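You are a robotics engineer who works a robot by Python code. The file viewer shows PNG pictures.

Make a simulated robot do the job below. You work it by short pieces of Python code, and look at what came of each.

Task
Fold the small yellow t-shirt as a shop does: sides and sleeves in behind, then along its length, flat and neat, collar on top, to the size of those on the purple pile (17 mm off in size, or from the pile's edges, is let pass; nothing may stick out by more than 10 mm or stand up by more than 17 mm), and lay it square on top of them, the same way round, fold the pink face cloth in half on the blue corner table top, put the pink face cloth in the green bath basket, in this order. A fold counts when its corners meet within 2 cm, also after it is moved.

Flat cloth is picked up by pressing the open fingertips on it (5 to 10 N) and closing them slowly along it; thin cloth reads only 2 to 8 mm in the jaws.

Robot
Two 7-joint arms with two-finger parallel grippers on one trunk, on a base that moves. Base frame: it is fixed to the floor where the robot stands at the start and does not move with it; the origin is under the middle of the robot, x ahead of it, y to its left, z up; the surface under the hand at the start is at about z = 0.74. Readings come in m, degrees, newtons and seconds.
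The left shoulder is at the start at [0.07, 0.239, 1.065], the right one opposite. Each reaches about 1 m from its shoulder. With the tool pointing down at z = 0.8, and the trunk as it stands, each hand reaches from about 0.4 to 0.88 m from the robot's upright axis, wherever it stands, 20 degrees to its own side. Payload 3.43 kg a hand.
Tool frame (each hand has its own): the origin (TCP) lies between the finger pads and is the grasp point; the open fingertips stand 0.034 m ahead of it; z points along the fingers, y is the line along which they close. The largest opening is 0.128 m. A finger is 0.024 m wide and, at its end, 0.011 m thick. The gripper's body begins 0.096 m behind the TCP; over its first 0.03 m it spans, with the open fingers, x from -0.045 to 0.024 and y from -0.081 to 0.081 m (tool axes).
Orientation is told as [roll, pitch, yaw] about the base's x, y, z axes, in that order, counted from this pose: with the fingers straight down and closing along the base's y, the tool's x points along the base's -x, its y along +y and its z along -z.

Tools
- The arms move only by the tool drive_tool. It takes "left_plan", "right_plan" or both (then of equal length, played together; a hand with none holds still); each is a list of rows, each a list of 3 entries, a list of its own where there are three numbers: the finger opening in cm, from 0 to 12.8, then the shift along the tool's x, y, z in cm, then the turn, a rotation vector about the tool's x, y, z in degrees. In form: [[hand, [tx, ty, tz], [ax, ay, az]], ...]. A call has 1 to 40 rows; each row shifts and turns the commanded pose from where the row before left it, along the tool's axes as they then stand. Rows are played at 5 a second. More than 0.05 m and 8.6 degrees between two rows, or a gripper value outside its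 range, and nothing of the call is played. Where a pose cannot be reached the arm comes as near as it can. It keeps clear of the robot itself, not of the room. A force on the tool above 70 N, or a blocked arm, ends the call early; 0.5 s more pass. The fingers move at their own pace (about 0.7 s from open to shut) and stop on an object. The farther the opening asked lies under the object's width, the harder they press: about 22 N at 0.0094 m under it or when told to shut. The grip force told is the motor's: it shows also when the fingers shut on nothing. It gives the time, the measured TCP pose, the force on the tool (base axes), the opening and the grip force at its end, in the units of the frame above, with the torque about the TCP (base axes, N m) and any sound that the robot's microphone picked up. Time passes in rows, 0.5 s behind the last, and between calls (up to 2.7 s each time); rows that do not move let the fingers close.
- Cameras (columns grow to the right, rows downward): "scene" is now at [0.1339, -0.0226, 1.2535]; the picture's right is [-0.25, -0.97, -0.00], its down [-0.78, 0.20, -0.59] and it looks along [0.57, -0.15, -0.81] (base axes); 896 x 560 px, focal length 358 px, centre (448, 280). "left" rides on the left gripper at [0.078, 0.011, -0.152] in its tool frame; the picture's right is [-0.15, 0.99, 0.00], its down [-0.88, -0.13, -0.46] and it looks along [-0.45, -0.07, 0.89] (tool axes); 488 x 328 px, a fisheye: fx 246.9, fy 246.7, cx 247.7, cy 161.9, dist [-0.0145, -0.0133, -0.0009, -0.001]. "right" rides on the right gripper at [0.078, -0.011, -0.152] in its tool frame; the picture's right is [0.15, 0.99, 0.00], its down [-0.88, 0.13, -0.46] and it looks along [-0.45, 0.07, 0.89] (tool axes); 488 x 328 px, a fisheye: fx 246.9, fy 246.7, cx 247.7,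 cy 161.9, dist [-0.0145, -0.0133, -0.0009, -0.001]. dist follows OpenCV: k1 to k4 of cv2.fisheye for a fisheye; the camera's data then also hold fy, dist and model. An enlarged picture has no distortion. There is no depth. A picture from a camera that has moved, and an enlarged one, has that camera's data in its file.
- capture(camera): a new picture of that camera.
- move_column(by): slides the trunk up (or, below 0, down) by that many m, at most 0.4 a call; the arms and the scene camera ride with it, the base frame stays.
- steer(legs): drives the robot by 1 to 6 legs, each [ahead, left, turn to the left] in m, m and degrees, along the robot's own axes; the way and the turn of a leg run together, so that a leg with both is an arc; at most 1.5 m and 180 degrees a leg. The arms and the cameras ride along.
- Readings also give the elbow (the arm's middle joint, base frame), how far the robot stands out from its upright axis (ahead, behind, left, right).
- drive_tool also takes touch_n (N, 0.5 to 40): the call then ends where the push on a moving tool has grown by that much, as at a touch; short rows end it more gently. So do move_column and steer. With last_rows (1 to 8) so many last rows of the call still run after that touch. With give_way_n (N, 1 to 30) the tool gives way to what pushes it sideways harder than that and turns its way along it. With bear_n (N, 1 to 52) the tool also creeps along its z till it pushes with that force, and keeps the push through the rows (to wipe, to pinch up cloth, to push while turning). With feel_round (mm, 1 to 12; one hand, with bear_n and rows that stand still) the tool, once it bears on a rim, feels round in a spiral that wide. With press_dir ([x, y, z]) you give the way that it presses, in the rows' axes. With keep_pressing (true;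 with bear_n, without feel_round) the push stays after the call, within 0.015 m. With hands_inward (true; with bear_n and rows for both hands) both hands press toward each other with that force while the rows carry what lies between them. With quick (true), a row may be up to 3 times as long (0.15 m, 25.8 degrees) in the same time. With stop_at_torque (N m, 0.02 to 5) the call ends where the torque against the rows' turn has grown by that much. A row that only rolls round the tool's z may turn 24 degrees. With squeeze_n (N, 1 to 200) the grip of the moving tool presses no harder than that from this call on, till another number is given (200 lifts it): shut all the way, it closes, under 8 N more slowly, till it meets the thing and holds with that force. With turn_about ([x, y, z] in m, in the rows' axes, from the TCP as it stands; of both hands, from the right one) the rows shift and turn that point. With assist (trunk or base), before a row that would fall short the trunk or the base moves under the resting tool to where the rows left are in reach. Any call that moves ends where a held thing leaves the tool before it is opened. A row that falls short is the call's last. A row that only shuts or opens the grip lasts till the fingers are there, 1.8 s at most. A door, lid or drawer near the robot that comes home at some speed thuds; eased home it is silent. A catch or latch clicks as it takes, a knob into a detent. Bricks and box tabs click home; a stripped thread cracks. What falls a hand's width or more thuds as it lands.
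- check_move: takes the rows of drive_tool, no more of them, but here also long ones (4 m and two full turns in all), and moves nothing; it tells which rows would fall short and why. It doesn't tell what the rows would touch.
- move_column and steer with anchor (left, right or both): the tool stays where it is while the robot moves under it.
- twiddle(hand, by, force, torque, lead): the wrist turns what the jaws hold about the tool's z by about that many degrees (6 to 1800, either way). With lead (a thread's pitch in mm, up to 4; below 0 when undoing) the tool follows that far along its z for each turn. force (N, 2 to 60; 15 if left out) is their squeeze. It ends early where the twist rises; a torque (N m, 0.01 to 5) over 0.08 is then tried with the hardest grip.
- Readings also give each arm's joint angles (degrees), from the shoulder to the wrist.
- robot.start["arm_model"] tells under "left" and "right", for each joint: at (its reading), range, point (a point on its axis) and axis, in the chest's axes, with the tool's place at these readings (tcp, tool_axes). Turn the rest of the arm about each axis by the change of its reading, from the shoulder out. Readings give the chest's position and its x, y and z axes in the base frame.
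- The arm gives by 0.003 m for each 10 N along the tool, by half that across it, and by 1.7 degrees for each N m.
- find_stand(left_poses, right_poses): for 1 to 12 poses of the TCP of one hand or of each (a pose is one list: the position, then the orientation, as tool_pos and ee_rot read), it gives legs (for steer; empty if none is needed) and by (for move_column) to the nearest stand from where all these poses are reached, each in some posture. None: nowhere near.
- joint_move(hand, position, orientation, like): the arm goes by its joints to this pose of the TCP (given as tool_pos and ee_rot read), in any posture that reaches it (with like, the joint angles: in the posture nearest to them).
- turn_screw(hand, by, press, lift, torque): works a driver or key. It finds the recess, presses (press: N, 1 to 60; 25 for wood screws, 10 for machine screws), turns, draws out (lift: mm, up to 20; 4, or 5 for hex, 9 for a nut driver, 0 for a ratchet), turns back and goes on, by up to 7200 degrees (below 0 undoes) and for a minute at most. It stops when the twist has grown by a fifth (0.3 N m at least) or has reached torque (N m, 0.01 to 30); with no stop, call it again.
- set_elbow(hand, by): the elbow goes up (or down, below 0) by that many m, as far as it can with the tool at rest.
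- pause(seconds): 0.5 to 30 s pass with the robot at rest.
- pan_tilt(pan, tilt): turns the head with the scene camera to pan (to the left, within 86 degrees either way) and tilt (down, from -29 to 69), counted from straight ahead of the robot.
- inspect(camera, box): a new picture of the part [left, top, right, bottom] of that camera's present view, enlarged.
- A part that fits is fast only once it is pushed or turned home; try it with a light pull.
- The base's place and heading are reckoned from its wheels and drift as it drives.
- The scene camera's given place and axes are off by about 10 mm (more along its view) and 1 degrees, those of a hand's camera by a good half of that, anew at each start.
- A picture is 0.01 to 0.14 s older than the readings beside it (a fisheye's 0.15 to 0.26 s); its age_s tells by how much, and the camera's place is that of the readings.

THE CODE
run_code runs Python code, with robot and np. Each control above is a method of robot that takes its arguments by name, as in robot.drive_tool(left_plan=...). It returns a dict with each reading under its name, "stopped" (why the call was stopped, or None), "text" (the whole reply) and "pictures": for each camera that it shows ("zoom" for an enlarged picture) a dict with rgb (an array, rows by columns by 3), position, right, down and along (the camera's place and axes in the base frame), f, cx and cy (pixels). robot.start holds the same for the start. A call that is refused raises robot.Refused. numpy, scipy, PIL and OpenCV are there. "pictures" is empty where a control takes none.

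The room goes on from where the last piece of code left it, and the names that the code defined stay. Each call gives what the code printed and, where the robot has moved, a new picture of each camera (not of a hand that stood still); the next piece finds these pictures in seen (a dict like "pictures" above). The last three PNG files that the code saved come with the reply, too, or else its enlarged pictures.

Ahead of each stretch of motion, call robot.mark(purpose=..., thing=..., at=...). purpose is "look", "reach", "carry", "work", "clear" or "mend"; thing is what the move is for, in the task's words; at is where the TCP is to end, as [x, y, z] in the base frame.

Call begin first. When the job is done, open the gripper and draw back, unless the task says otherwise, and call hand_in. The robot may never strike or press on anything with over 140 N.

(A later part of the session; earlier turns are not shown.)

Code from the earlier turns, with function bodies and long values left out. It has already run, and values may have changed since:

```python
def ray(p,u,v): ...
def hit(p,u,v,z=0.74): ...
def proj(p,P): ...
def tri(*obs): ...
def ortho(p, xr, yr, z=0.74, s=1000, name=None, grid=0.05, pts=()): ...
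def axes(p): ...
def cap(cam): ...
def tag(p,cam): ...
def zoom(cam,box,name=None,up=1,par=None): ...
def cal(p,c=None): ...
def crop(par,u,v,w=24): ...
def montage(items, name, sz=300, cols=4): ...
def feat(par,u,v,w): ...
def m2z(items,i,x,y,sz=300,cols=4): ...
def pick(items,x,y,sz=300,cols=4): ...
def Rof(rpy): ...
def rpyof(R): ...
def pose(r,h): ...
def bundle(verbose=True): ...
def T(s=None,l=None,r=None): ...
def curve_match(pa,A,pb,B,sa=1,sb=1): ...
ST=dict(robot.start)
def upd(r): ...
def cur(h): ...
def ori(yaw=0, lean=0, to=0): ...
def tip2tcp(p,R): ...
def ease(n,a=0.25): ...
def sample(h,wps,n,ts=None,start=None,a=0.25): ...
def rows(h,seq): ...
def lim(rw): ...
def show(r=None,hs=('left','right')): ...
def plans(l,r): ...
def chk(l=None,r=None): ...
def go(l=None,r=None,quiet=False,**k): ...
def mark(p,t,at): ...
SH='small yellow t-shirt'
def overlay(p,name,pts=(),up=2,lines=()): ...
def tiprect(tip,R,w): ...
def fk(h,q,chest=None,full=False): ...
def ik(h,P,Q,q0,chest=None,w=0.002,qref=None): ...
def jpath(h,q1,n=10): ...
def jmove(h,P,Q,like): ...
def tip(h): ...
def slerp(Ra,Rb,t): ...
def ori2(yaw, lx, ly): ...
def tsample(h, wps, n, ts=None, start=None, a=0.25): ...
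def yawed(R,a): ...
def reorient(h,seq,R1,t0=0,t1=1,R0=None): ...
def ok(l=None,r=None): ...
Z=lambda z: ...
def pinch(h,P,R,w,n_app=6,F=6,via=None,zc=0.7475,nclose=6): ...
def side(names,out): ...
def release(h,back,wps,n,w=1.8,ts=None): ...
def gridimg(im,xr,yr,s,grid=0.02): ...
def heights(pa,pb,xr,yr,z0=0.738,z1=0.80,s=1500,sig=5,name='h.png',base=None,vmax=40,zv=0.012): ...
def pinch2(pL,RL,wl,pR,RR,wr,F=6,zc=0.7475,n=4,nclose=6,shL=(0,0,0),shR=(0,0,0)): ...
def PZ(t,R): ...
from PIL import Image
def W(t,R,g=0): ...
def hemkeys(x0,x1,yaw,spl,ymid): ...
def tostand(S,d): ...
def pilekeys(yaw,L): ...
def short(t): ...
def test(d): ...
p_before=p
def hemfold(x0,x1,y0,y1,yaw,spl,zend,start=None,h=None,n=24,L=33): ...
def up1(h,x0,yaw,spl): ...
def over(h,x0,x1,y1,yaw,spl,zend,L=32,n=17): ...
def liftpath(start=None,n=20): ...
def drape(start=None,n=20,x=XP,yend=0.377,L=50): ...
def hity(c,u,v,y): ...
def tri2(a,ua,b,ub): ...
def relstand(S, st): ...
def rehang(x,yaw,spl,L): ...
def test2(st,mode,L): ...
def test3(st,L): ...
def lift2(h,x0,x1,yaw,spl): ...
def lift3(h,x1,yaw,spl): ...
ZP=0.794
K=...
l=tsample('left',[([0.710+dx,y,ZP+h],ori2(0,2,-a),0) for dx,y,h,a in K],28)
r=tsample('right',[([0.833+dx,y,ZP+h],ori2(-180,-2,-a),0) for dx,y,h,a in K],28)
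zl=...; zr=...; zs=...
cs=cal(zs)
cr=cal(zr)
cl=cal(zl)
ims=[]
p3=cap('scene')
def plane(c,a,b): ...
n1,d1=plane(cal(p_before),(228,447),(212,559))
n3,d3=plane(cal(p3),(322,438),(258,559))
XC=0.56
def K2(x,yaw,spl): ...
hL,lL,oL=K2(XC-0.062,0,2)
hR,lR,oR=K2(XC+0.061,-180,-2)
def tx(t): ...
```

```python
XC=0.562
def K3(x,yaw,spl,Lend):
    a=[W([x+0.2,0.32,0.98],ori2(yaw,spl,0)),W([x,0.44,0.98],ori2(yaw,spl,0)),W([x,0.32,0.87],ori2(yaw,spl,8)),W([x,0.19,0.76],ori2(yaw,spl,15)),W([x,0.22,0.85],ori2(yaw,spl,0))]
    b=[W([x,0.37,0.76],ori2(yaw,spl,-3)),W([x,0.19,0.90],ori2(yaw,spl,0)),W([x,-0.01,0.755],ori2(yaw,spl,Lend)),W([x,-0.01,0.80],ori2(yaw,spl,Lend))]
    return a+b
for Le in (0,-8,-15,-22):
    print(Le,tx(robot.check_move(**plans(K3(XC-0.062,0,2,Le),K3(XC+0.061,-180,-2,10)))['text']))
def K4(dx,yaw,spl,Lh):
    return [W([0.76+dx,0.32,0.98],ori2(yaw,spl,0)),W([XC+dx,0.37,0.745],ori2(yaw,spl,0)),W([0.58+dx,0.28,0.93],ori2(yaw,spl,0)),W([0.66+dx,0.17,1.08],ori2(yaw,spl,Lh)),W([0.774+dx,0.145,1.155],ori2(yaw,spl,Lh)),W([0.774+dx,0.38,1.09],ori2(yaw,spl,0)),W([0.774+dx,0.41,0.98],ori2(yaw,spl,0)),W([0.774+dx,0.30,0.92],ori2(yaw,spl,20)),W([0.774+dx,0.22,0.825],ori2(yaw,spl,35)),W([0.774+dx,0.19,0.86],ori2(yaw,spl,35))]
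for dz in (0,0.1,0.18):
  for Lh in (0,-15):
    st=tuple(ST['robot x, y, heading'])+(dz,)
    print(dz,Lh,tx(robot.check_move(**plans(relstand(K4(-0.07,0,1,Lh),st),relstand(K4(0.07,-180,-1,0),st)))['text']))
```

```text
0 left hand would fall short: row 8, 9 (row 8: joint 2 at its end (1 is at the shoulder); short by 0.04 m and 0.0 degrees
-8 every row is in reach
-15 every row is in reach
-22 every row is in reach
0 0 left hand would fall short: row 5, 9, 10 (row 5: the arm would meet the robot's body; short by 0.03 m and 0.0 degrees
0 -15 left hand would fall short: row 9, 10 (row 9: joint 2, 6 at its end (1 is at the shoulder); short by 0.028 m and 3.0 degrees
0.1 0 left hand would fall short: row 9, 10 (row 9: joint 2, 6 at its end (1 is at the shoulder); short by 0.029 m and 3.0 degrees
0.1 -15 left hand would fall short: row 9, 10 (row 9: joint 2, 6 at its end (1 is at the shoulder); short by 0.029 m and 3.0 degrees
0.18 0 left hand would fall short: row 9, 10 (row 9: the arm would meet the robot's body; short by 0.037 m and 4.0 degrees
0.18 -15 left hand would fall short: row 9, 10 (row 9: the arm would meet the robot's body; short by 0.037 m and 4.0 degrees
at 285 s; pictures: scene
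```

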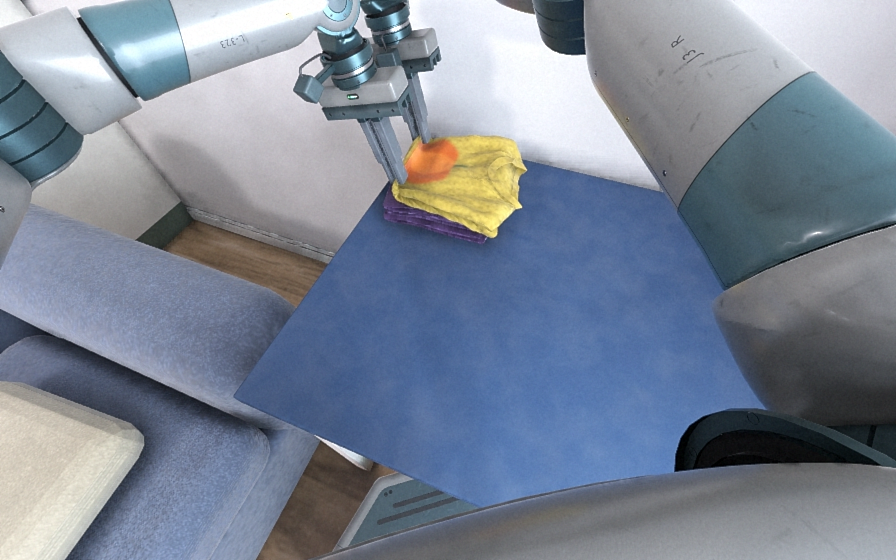

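```python
XC=0.555
def back(h,dx,yaw,spl):
    t=tip(h)
    wps=[([t[0],0.365,0.875],ori2(yaw,spl,-8),0),([t[0]-0.003,0.32,0.96],ori2(yaw,spl,-2),0),([0.745+dx,0.29,1.03],ori2(yaw,spl,0),0),([0.63+dx,0.36,1.025],ori2(yaw,spl,0),0),([XC+dx,0.44,0.975],ori2(yaw,spl,0),0)]
    return tsample(h,wps,26)
def lay(h,dx,yaw,spl,start=None):
    K=[(0.425,0.21,0),(0.387,0.19,2),(0.33,0.15,6),(0.286,0.11,9),(0.25,0.07,12),(0.222,0.04,14),(0.19,0.024,15)]
    return tsample(h,[([XC+dx,y,0.742+hh],ori2(yaw,spl,a),0) for y,hh,a in K],22,start=start)
l=back('left',-0.0615,0,2);r=back('right',0.0615,-180,-2)
if ok(l,r):
    mark('mend',SH,[XC-0.06,0.18,0.80])
    go(l=l,r=r)
    l=lay('left',-0.0615,0,2);r=lay('right',0.0615,-180,-2)
    if ST['left_gripper_width']>0.002 and ST['right_gripper_width']>0.002 and ok(l,r):
        go(l=l,r=r)
        zoom('left',[180,40,440,240],'a.png',up=1.6);zoom('right',[50,50,310,250],'b.png',up=1.6)
```

```text
{'left_plan': (np.float64(2.88), np.float64(1.8)), 'right_plan': (np.float64(2.89), np.float64(1.78))} every row is in reach
left [0.4926, 0.4408, 1.0082] [-0.3, -1.7, 0.0] w 0.004 g 5.0 F [0.2, -0.8, 0.1] q [107.6, 31.8, -82.5, 115.7, -70.5, 97.0, -126.0]
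right [0.6167, 0.4407, 1.0084] [0.4, -2.0, -179.8] w 0.0075 g 9.3 F [-0.6, 0.2, -0.1] q [120.0, 7.6, -107.7, 81.8, -56.6, 82.6, 99.3]
t 290.9 chest [0.1348, 0.0919, 1.0672]
{'left_plan': (np.float64(1.91), np.float64(1.05)), 'right_plan': (np.float64(1.91), np.float64(1.05))} every row is in reach
left [0.4933, 0.1818, 0.7975] [15.2, -2.3, -0.4] w 0.004 g 4.9 F [0.6, -0.4, 0.8] q [97.1, -11.8, -101.3, 115.8, -90.6, 91.0, -85.3]
right [0.6186, 0.1823, 0.7976] [-15.2, -1.8, -179.7] w 0.0073 g 9.4 F [0.2, 1.4, 0.5] q [110.2, 48.3, -123.1, 134.9, -99.2, 53.9, 118.5]
t 296.7 chest [0.1355, 0.0892, 1.0655]
at 297 s; pictures: scene, right, left, a.png, b.png
```

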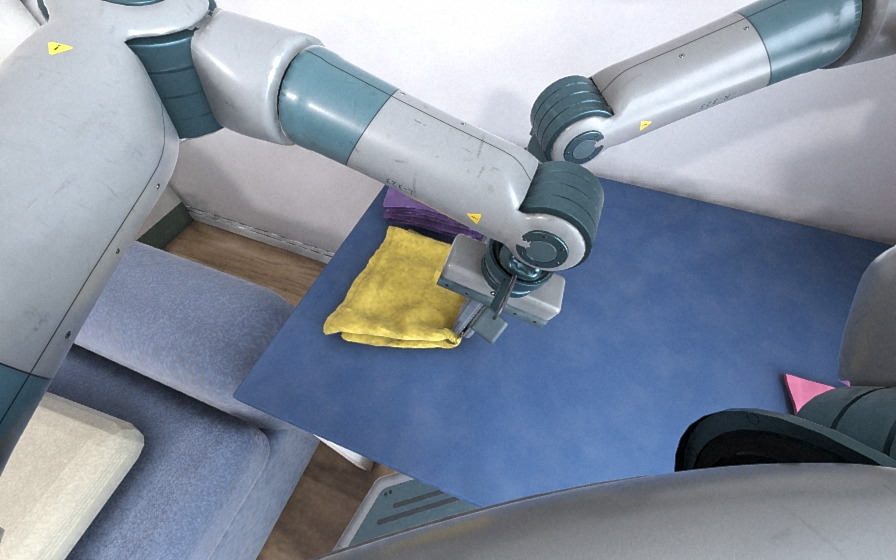

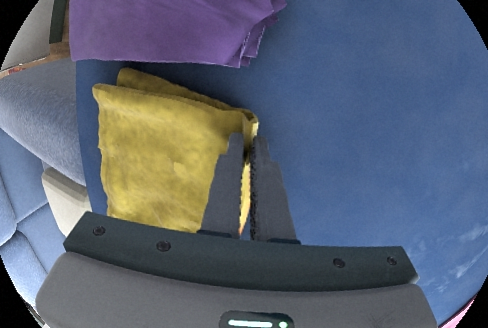

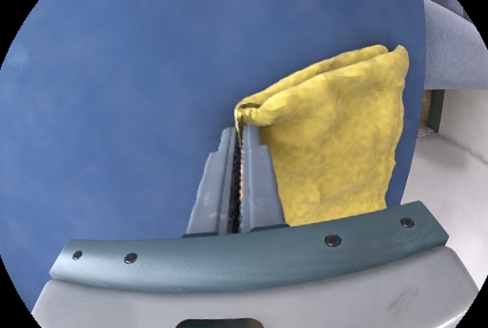

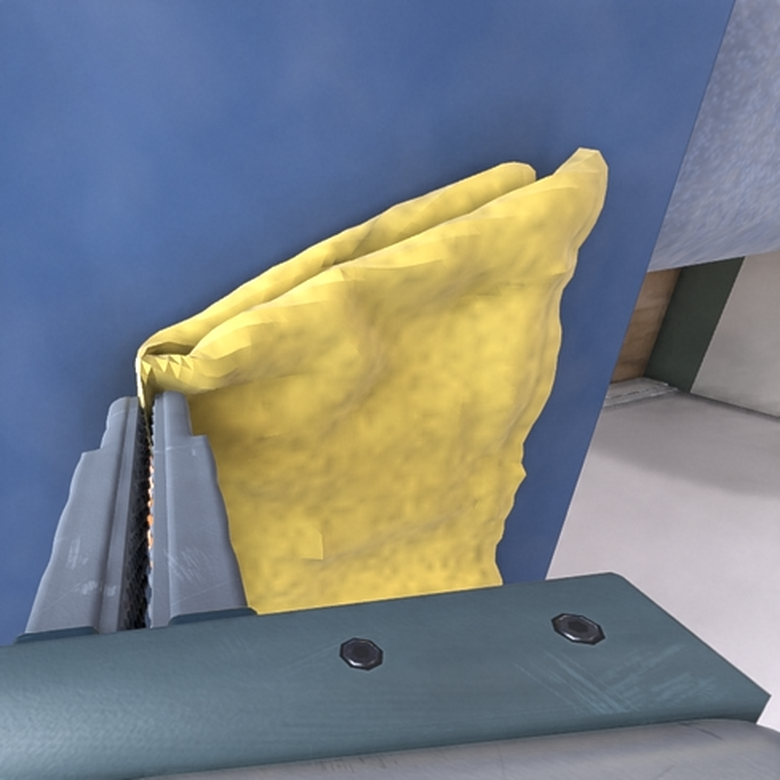

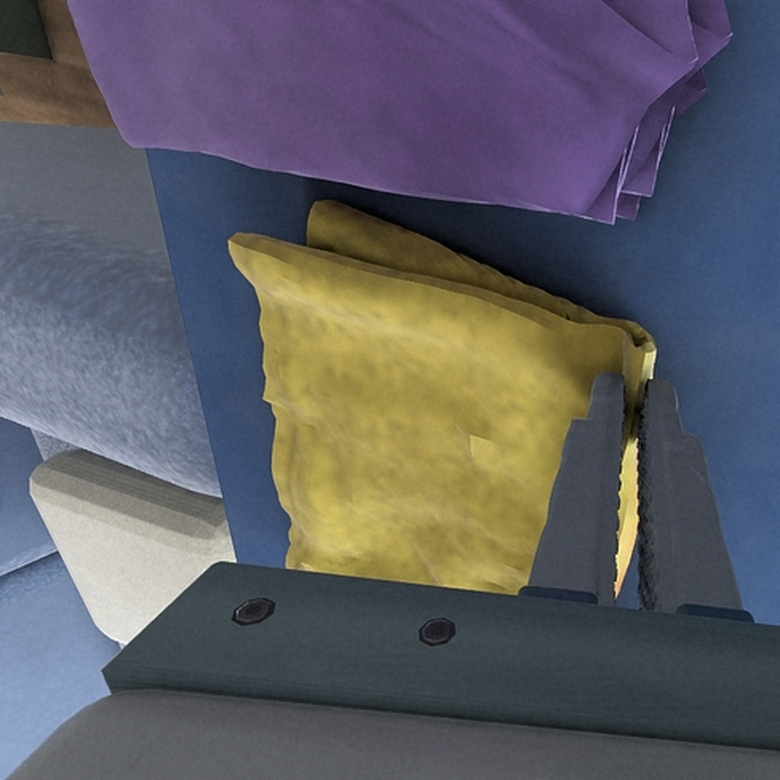

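```python
l=release('left',[0,-0.008,0.03],[([0.485,0.22,0.84],ori2(0,2,5),2.4),([0.478,0.385,0.825],ori2(0,2,-2),3.0)],11,w=2.0)
r=release('right',[0,-0.008,0.03],[([0.617,0.22,0.84],ori2(-180,-2,5),2.4),([0.615,0.385,0.825],ori2(-180,-2,-2),3.0)],11,w=2.0)
if ok(l,r):
    mark('mend',SH,l[-1][0])
    go(l=l,r=r)
    zl=zoom('left',[90,50,330,240],'a.png',up=1.8);zr=zoom('right',[160,50,400,245],'b.png',up=1.8)
    zs=zoom('scene',[310,215,500,365],'c.png',up=1.5)
```

```text
{'left_plan': (np.float64(3.26), np.float64(4.86)), 'right_plan': (np.float64(3.21), np.float64(4.87))} every row is in reach
left [0.4781, 0.3861, 0.8597] [-2.0, -1.9, 0.1] w 0.03 g 0.0 F [-0.4, -1.1, 0.6] q [94.9, 28.4, -90.2, 126.7, -86.4, 86.6, -114.0]
right [0.616, 0.3857, 0.859] [2.0, -1.9, -180.0] w 0.0293 g 0.1 F [-0.1, 0.3, -0.2] q [111.3, 13.0, -114.7, 97.6, -68.3, 70.2, 107.8]
t 308.0 chest [0.135, 0.0916, 1.0663]
at 308 s; pictures: scene, right, left, a.png, b.png, c.png
```

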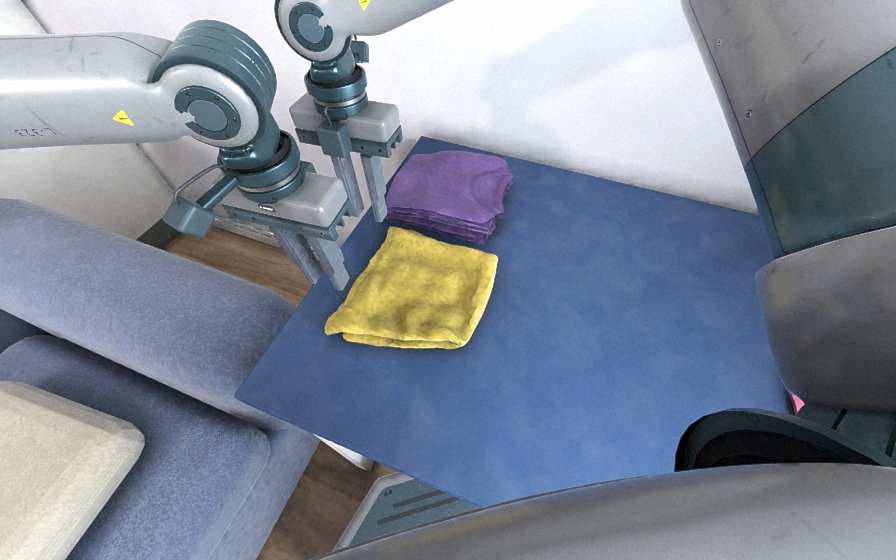

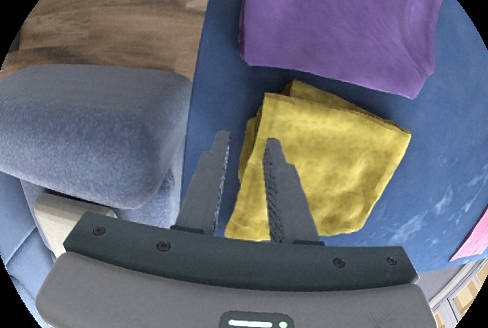

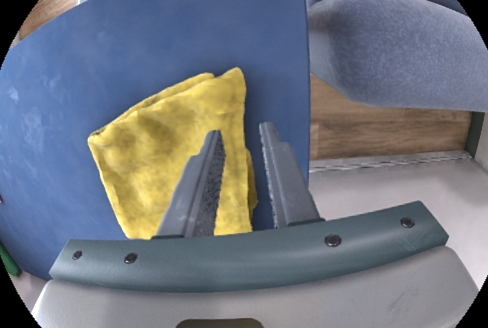

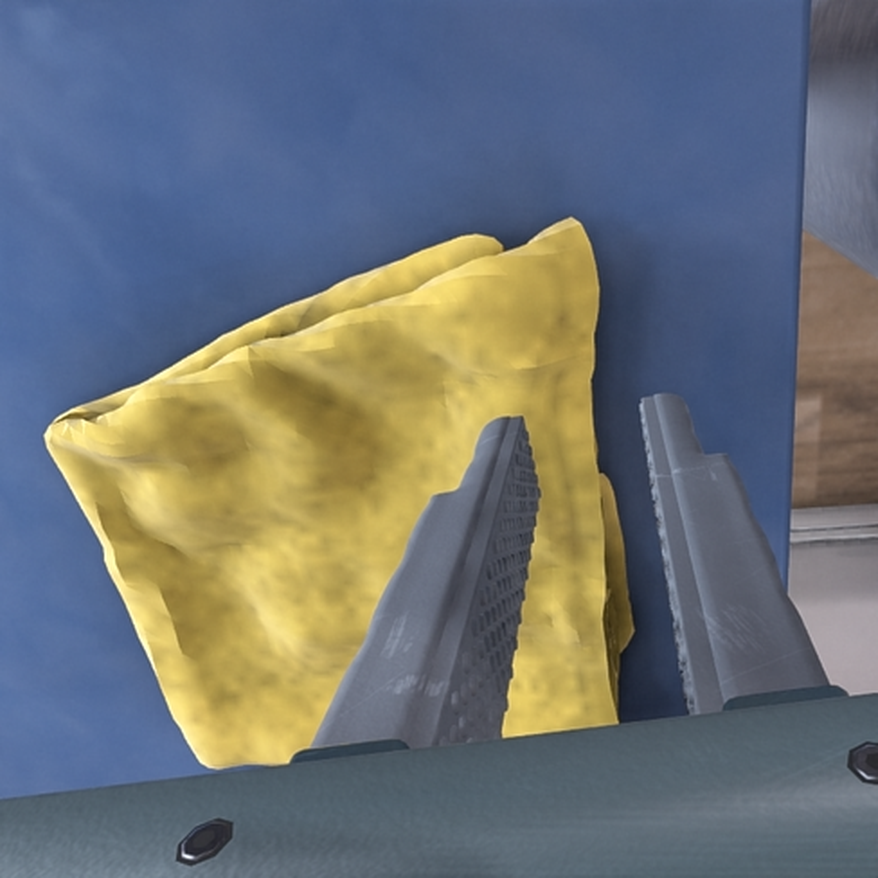

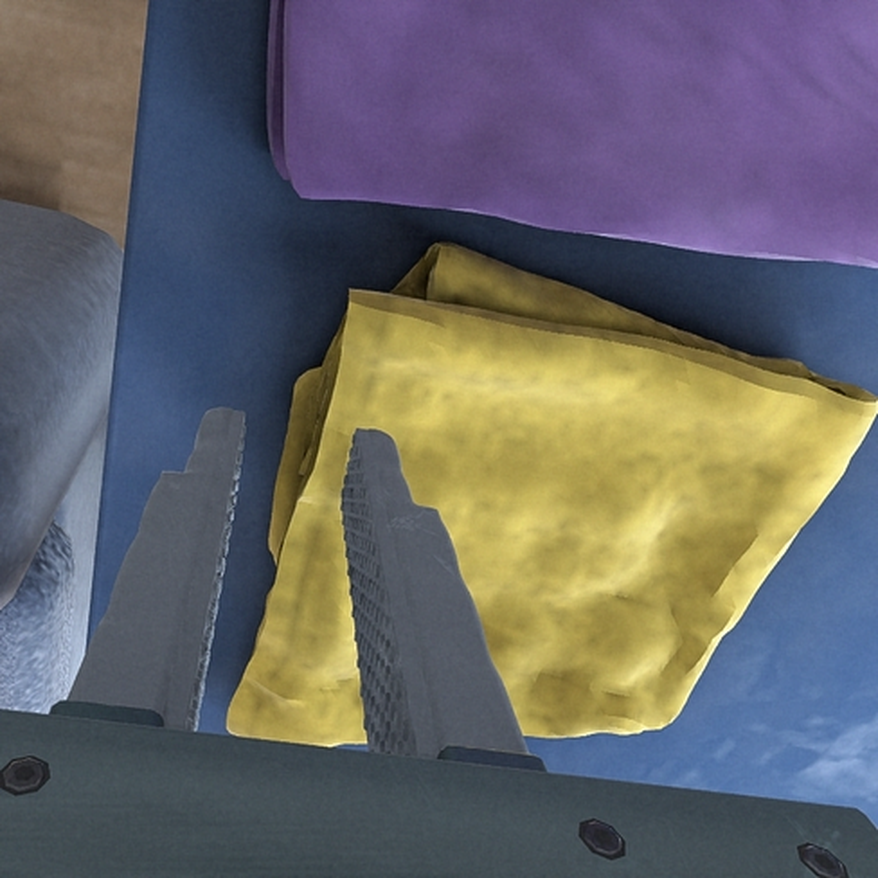

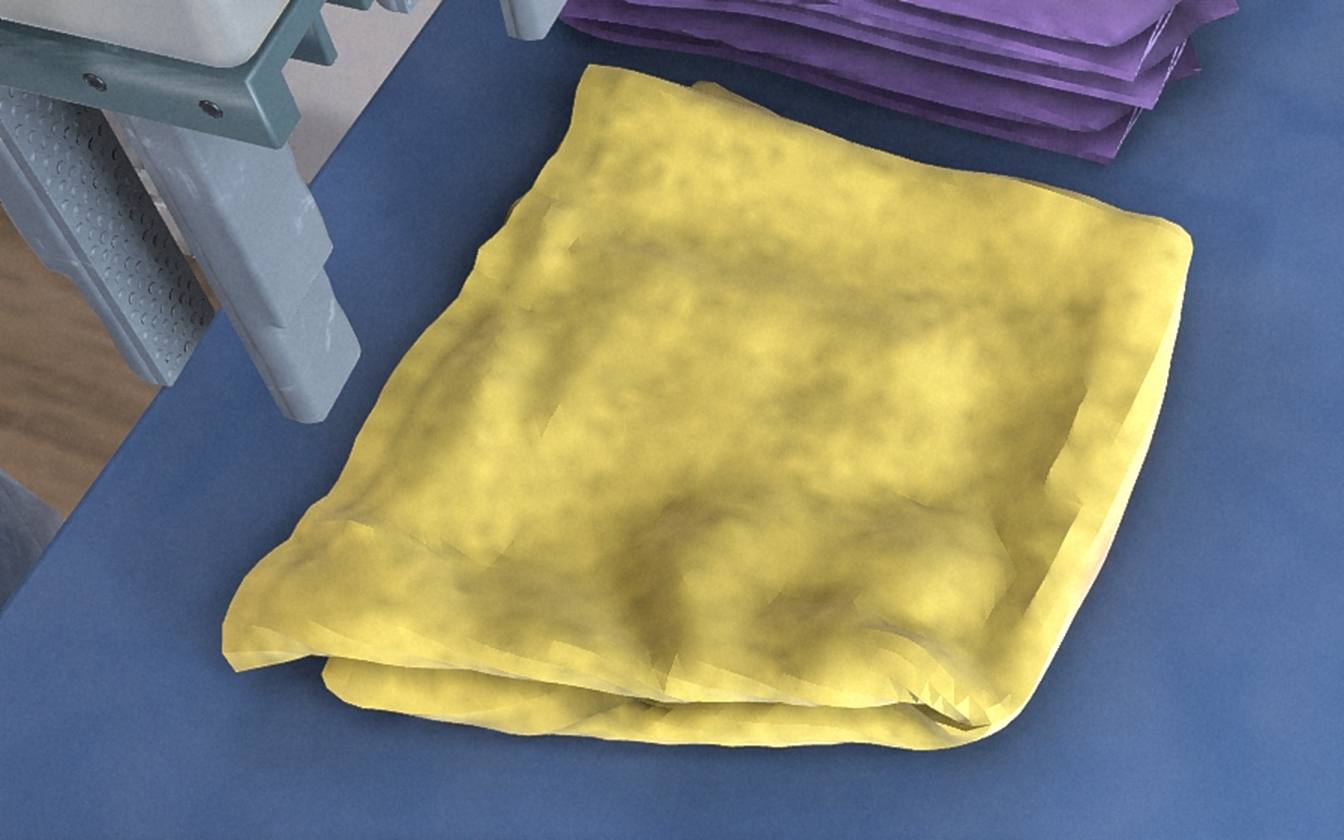

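```python
cs=cal(zs);cr=cal(zr);cl=cal(zl)
print('hem far corner',tri((cs,588/1.5,67/1.5),(cr,350/1.8,291/1.8)))
print('hem near corner',tri((cs,238/1.5,670/1.5),(cl,572/1.8,218/1.8)))
print('hem mid',tri((cs,480/1.5,250/1.5),(cr,300/1.8,497/1.8)))
print('sh near',tri((cs,330/1.5,690/1.5),(cl,492/1.8,238/1.8)))
print('sh far',tri((cs,705/1.5,84/1.5),(cr,440/1.8,243/1.8)))
ims=[]
for z_ in (cs,cl,cr):
    ortho(z_,(0.42,0.69),(0.29,0.43),0.76,3200,'a.png',0.01);ims.append(np.array(Image.open('a.png')))
Image.fromarray(np.hstack(ims)).save('a.png')
heights(cs,cr,(0.42,0.69),(0.16,0.42),z0=0.738,z1=0.80,name='b.png',s=1200,vmax=50,zv=0.018);
```

```text
hem far corner (array([0.6503, 0.3715, 0.7657]), [0.0018, 0.0018])
hem near corner (array([0.4302, 0.3841, 0.7503]), [0.0003, 0.0003])
hem mid (array([0.5712, 0.3748, 0.7648]), [0.0005, 0.0005])
sh near (array([0.4319, 0.3571, 0.7521]), [0.0006, 0.0006])
sh far (array([0.6678, 0.3407, 0.7497]), [0.0005, 0.0005])
at 308 s; pictures: a.png, b.png
```

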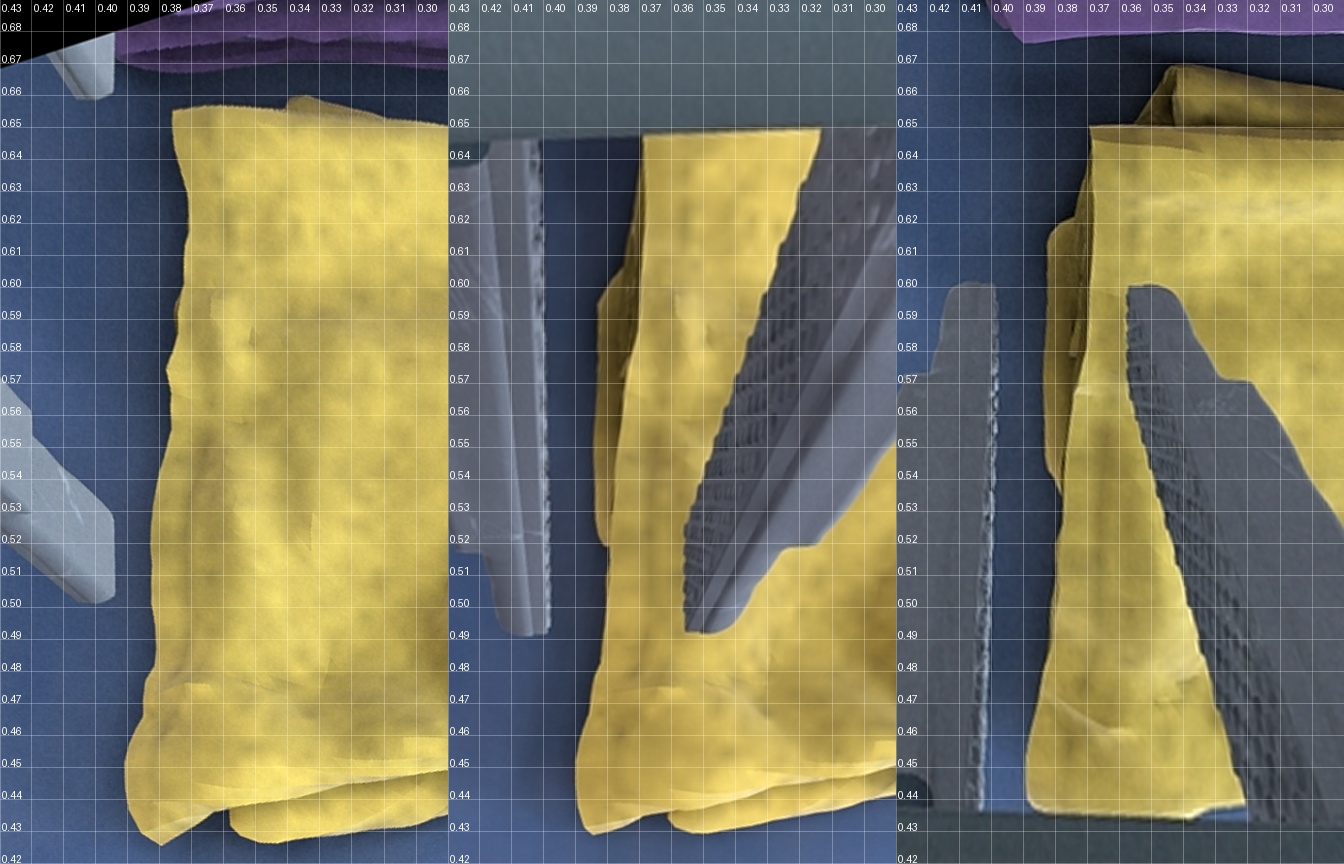

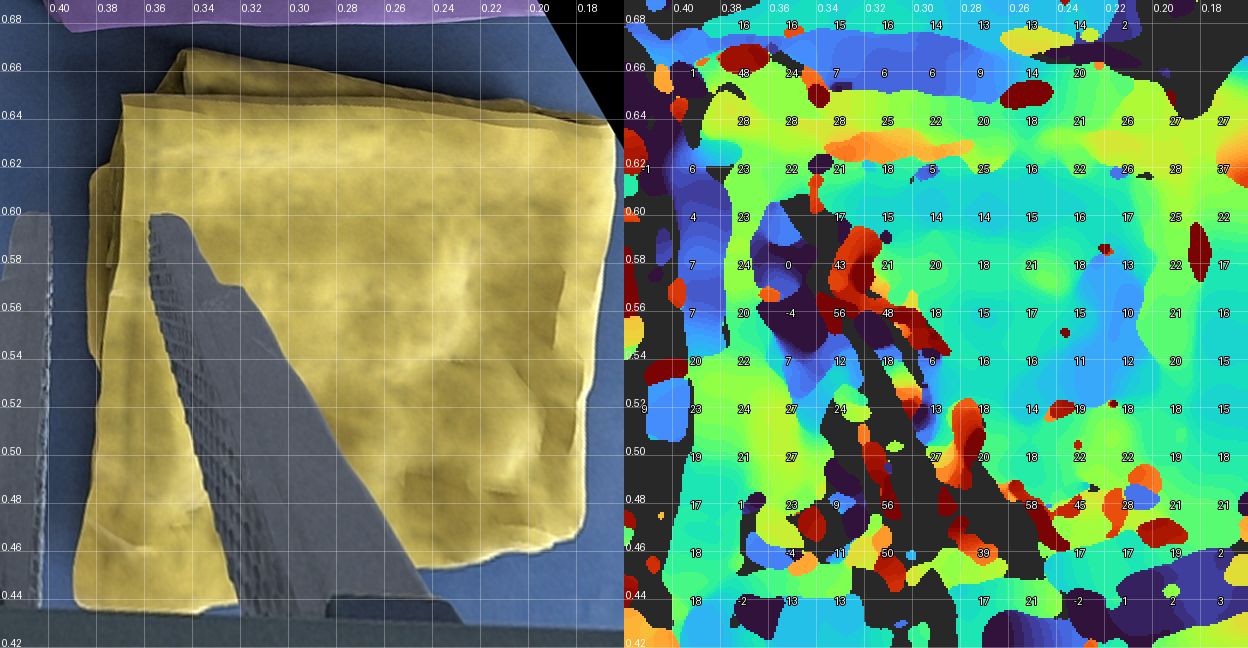

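```python
RN=ori2(0,1,-4);RF=ori2(-180,-1,-4);w=2.8
pL=np.array([0.453,0.380,0.7465]);pR=np.array([0.637,0.363,0.7515])
l=tsample('left',[(pL+Z(0.025),RN,w),(pL,RN,w)],7);r=tsample('right',[(pR+Z(0.025),RF,w),(pR,RF,w)],7)
def opn(h,x0,x1,yaw,spl,yend,Lend,start=None,n=22):
    y0=(start[0]+0.034*start[1][:,2])[1] if start else tip(h)[1]
    wps=[([x0,y0-0.02,0.80],ori2(yaw,spl,-3),0),([x0,y0-0.08,0.865],ori2(yaw,spl,-2),0),([(x0+x1)/2,0.17,0.90],ori2(yaw,spl,0),0),([x1,0.07,0.86],ori2(yaw,spl,Lend*0.6),0),([x1,yend+0.025,0.795],ori2(yaw,spl,Lend),0),([x1,yend,0.757],ori2(yaw,spl,Lend),0)]
    return tsample(h,wps,n,start=start)
for x1,Le in ((0.46,-15),(0.46,-22),(0.47,-18),(0.46,-28)):
    print(x1,Le,end=' ');ok(l+opn('left',0.453,x1,0,1,-0.024,Le,l[-1]),r+opn('right',0.637,0.637,-180,-1,-0.026,15,r[-1]))
```

```text
0.46 -15 {'left_plan': (np.float64(3.11), np.float64(2.45)), 'right_plan': (np.float64(3.09), np.float64(2.36))} every row is in reach
0.46 -22 {'left_plan': (np.float64(3.11), np.float64(3.59)), 'right_plan': (np.float64(3.09), np.float64(2.36))} every row is in reach
0.47 -18 {'left_plan': (np.float64(3.12), np.float64(2.93)), 'right_plan': (np.float64(3.09), np.float64(2.36))} every row is in reach
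0.46 -28 {'left_plan': (np.float64(3.11), np.float64(4.57)), 'right_plan': (np.float64(3.09), np.float64(2.36))} every row is in reach
at 308 s; pictures: scene
```

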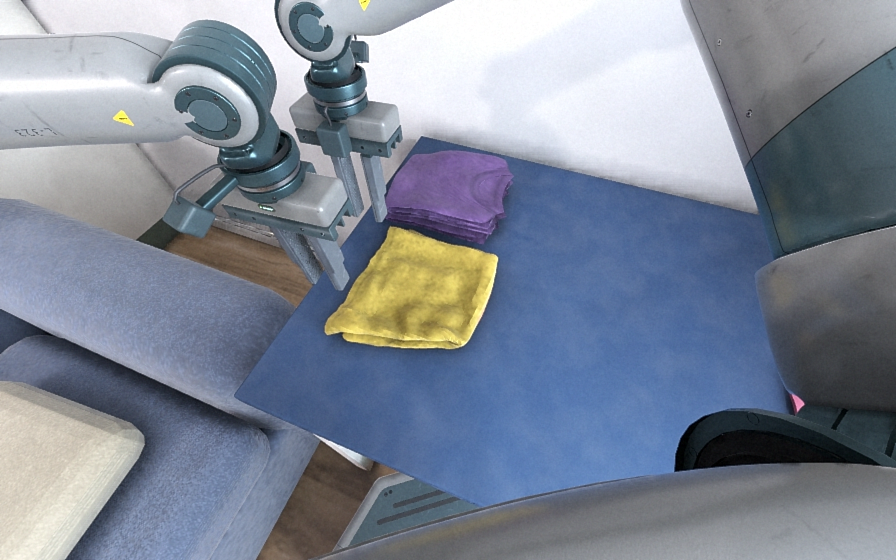

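```python
mark('mend',SH,l[-1][0])
go(l=l,r=r)
def closing(last,sh,ws=(2.45,2.1,1.75,1.45,1.2,0),hold=2):
    p_,Q_,_=last;sh=np.array(sh,float)
    return [(p_+sh*(i+1)/len(ws),Q_,g) for i,g in enumerate(ws)]+[(p_+sh,Q_,0)]*hold
go(l=closing(l[-1],[0,-0.010,0]),r=closing(r[-1],[0,-0.010,0]))
if min(ST['left_gripper_width'],ST['right_gripper_width'])>0.0015:
    l=tsample('left',[(tip('left')+[0,-0.02,0.055],ori2(0,1,-3),0)],5);r=tsample('right',[(tip('right')+[0,-0.018,0.052],ori2(-180,-1,-3),0)],5)
    go(l=l,r=r)
zoom('left',[130,50,330,230],'a.png',up=1.4);zoom('right',[160,50,360,230],'b.png',up=1.4);zoom('scene',[300,200,500,365],'c.png',up=1.4);
```

```text
left [0.4519, 0.3821, 0.7813] [-3.9, -0.9, -0.2] w 0.027 g 0.1 F [-0.7, -1.0, 2.0] q [87.3, 30.4, -95.7, 130.1, -95.9, 82.2, -112.6]
right [0.6373, 0.3658, 0.7858] [4.1, -1.1, 180.0] w 0.0293 g 0.1 F [-1.0, 0.0, 0.4] q [105.8, 13.7, -119.2, 97.2, -74.2, 67.1, 107.7]
t 310.0 chest [0.1347, 0.0915, 1.0664]
left [0.4524, 0.3726, 0.78] [-4.1, -1.2, 0.1] w 0.004 g 7.7 F [-1.0, 0.3, 2.2] q [86.9, 29.3, -95.6, 130.4, -96.5, 82.2, -110.8]
right [0.6374, 0.3555, 0.7858] [4.1, -0.9, 179.9] w 0.004 g 22.2 F [-0.5, 0.5, 1.3] q [106.2, 14.9, -119.6, 99.1, -74.9, 66.8, 108.4]
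t 311.7 chest [0.1347, 0.0915, 1.0664]
left [0.4532, 0.3523, 0.8344] [-3.0, -0.7, 0.1] w 0.004 g 7.5 F [-0.4, -0.6, -0.3] q [92.1, 25.7, -91.3, 131.1, -88.9, 85.5, -106.9]
right [0.6374, 0.3355, 0.8372] [2.7, -1.0, 180.0] w 0.0037 g 22.0 F [-0.5, 0.1, -1.2] q [110.9, 19.0, -117.2, 103.9, -72.5, 68.9, 108.5]
t 313.2 chest [0.135, 0.0912, 1.0663]
at 313 s; pictures: scene, right, left, a.png, b.png, c.png
```

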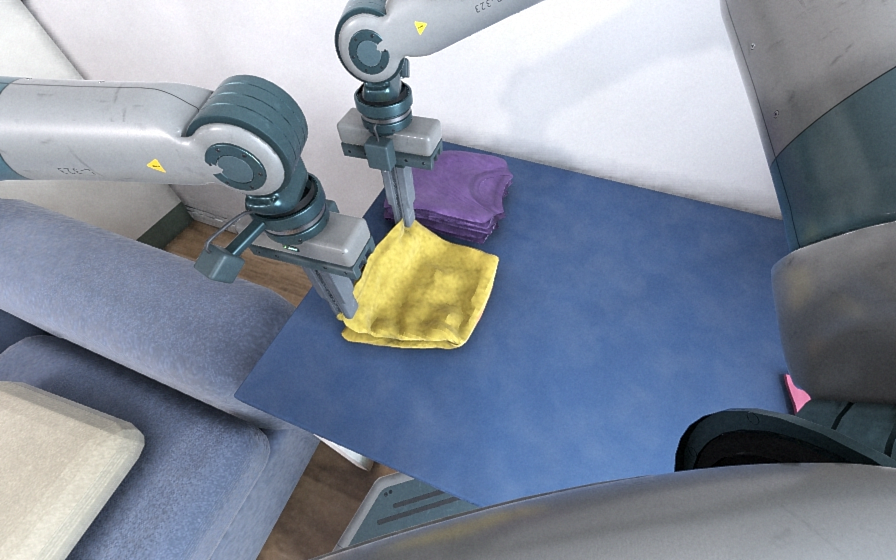

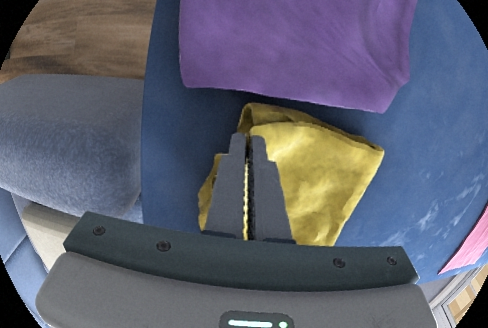

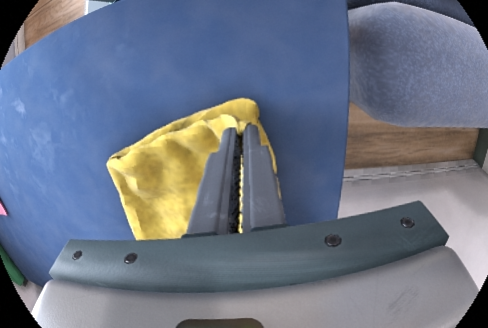

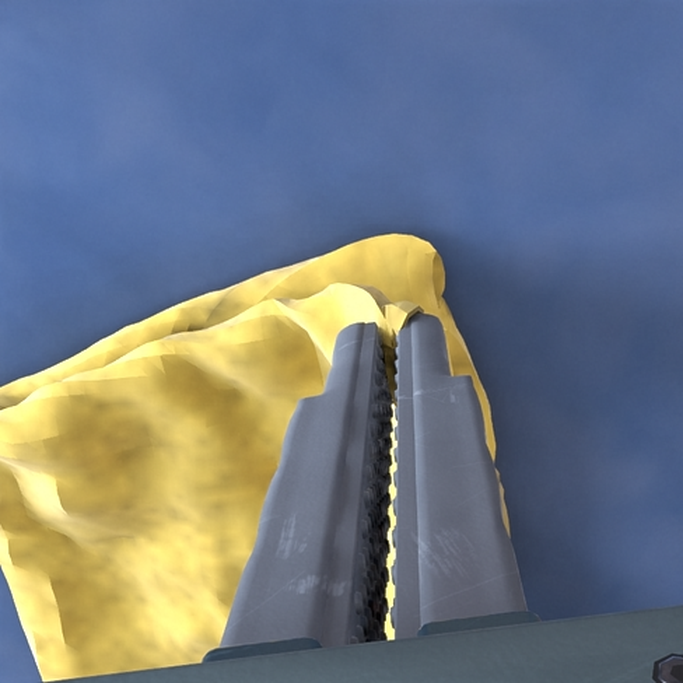

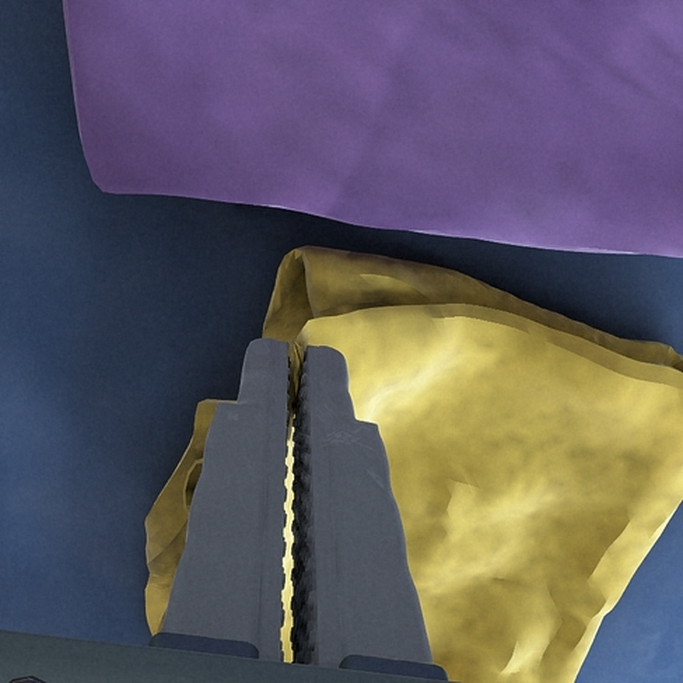

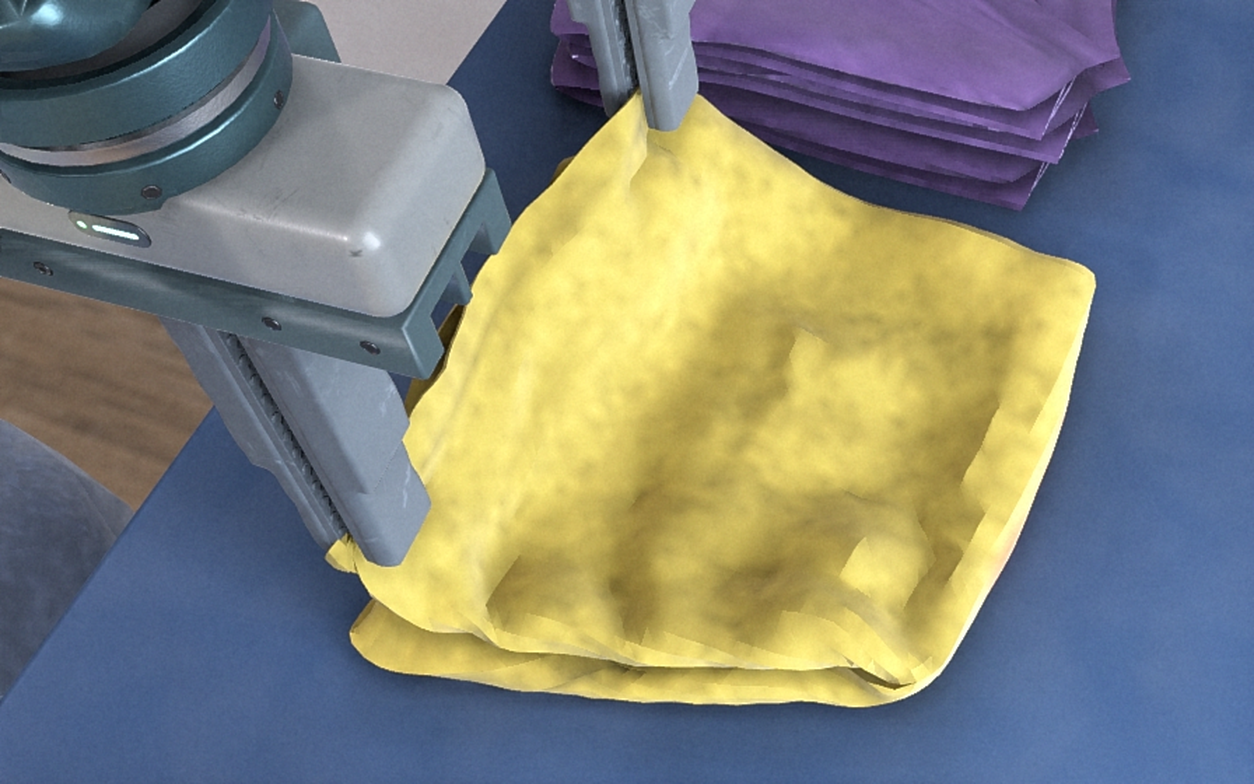

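```python
show()
def opn2(h,x0,x1,yaw,spl,yend,Lend,n=21):
    wps=[([x0,0.285,0.865],ori2(yaw,spl,-2),0),([(x0+x1)/2,0.17,0.905],ori2(yaw,spl,0),0),([x1,0.07,0.865],ori2(yaw,spl,Lend*0.6),0),([x1,yend+0.03,0.797],ori2(yaw,spl,Lend),0),([x1,yend,0.757],ori2(yaw,spl,Lend),0)]
    return tsample(h,wps,n)
l=opn2('left',0.454,0.462,0,1,-0.034,-19);r=opn2('right',0.637,0.643,-180,-1,-0.040,15)
if ok(l,r):
    mark('mend',SH,l[-1][0])
    go(l=l,r=r)
    zoom('left',[180,40,488,260],'a.png',up=1.8);zoom('right',[0,40,310,260],'b.png',up=1.8)
```

```text
left [0.4532, 0.3523, 0.8344] [-3.0, -0.7, 0.1] w 0.004 g 7.5 F [-0.4, -0.6, -0.3] q [92.1, 25.7, -91.3, 131.1, -88.9, 85.5, -106.9]
right [0.6374, 0.3355, 0.8372] [2.7, -1.0, 180.0] w 0.0037 g 22.0 F [-0.5, 0.1, -1.2] q [110.9, 19.0, -117.2, 103.9, -72.5, 68.9, 108.5]
t 313.2 chest [0.135, 0.0912, 1.0663]
{'left_plan': (np.float64(2.9), np.float64(2.9)), 'right_plan': (np.float64(2.94), np.float64(2.25))} every row is in reach
left [0.4611, -0.0232, 0.7894] [-18.9, -1.0, 0.4] w 0.004 g 7.1 F [-1.1, -0.4, 0.3] q [86.8, -19.7, -96.9, 113.5, -100.3, 67.5, -77.3]
right [0.643, -0.0488, 0.7905] [-14.7, -1.0, 179.9] w 0.0037 g 21.3 F [1.0, 0.6, 1.9] q [116.5, 93.1, -125.3, 140.8, -94.5, 71.2, 80.3]
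t 318.7 chest [0.135, 0.0877, 1.0668]
at 319 s; pictures: scene, right, left, a.png, b.png
```

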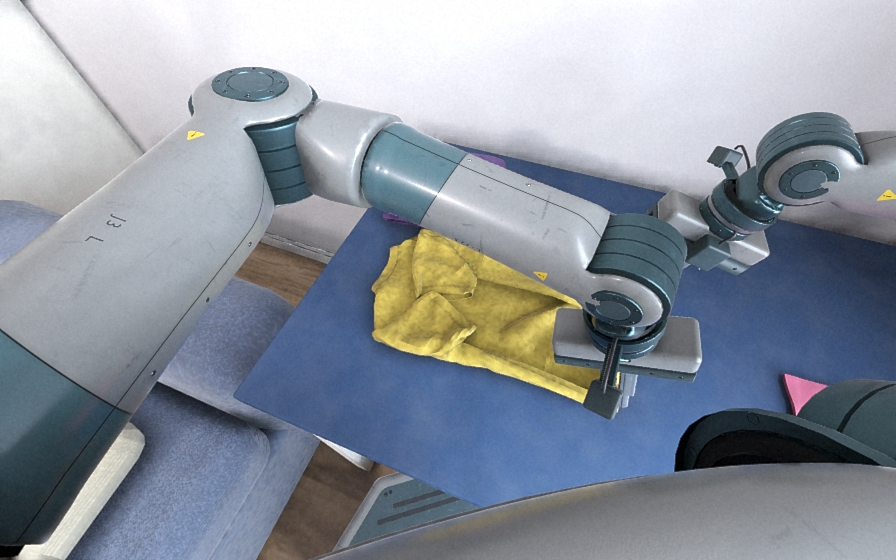

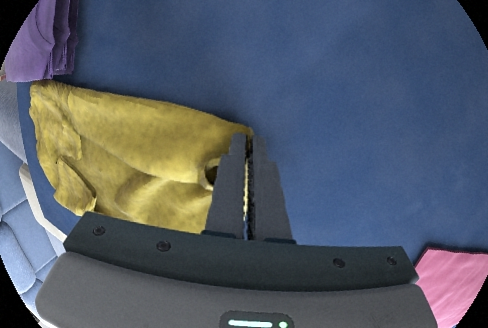

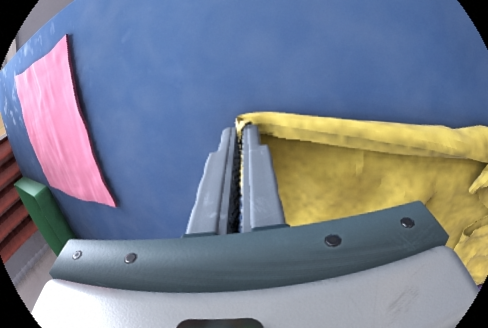

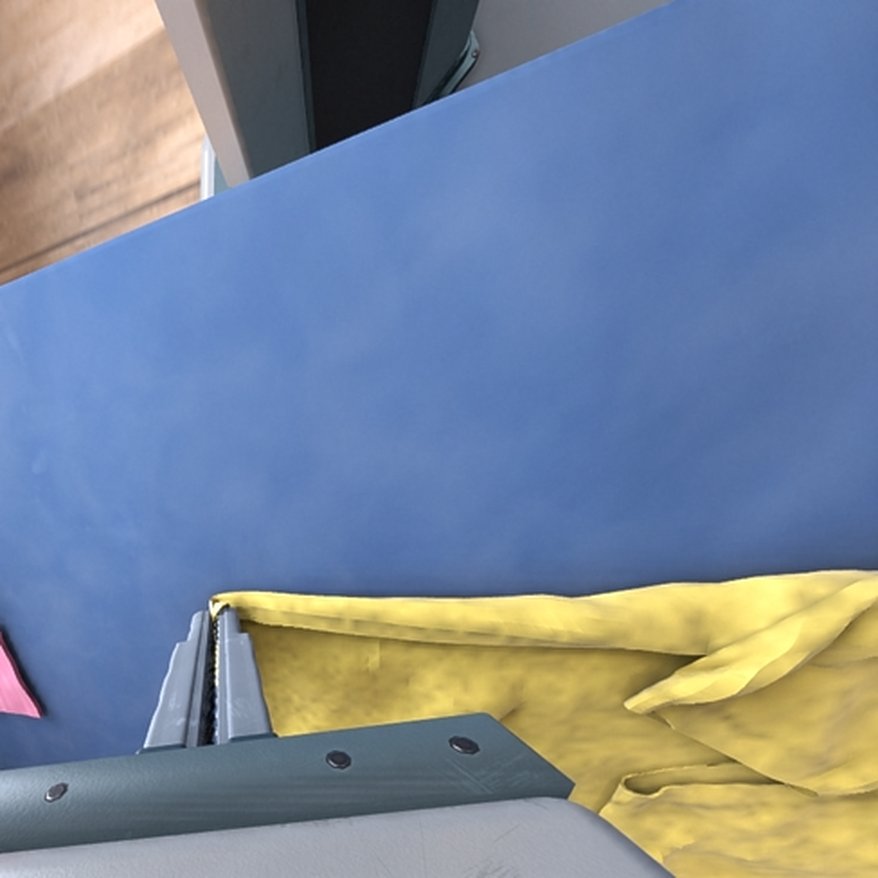

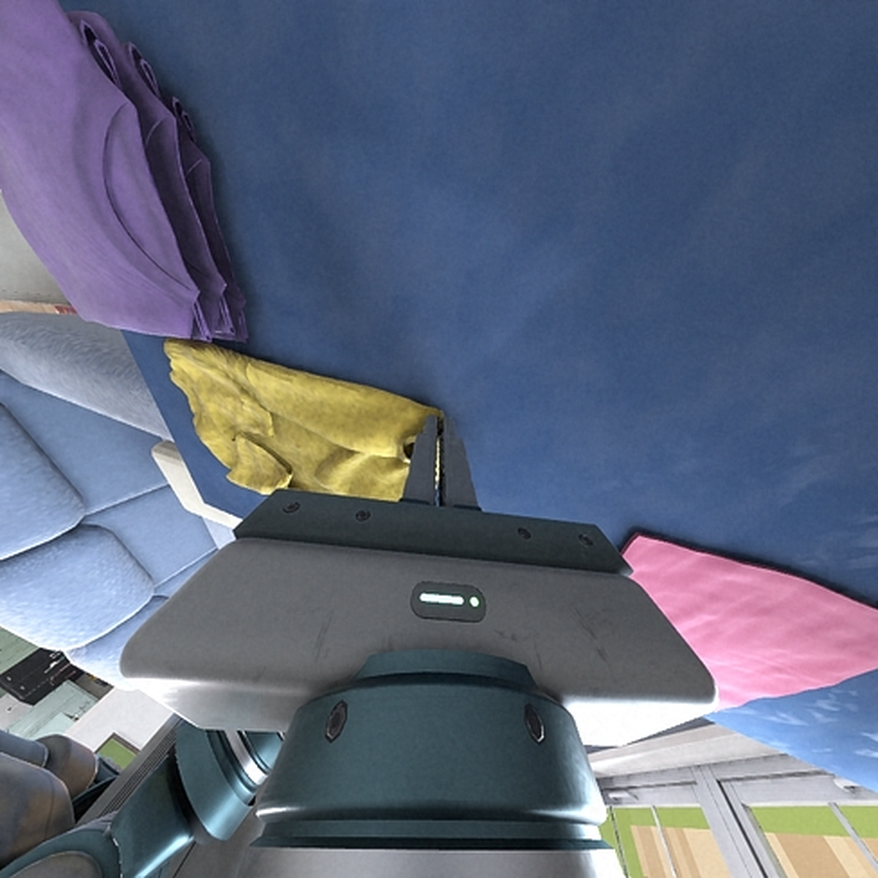

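```python
l=release('left',[0,0.004,0.035],[([0.48,0.10,0.87],ori2(25,0,-8),2.4),([0.54,0.345,0.90],ori(90),2.8)],15,w=1.8)
r=release('right',[0,-0.010,0.033],[([0.63,-0.06,0.85],ori2(-155,0,5),2.4),([0.56,-0.045,0.87],ori(-90),2.8)],15,w=1.8)
if ok(l,r):
    mark('mend',SH,l[-1][0])
    go(l=l,r=r)
    zs=zoom('scene',[350,205,670,425],'a.png',up=1.6)
```

```text
{'left_plan': (np.float64(4.96), np.float64(8.01)), 'right_plan': (np.float64(2.17), np.float64(7.97))} right hand would fall short: row 10, 11, 12, 13, 14, 15, 16 (row 10: joint 4 at its end (1 is at the shoulder); short by 0.008 m and 7.0 degrees; the last pose is in reach with the trunk moved by -0.15 m; with assist the robot looks for a place from which the rows are in reach)
at 320 s; pictures: scene
```

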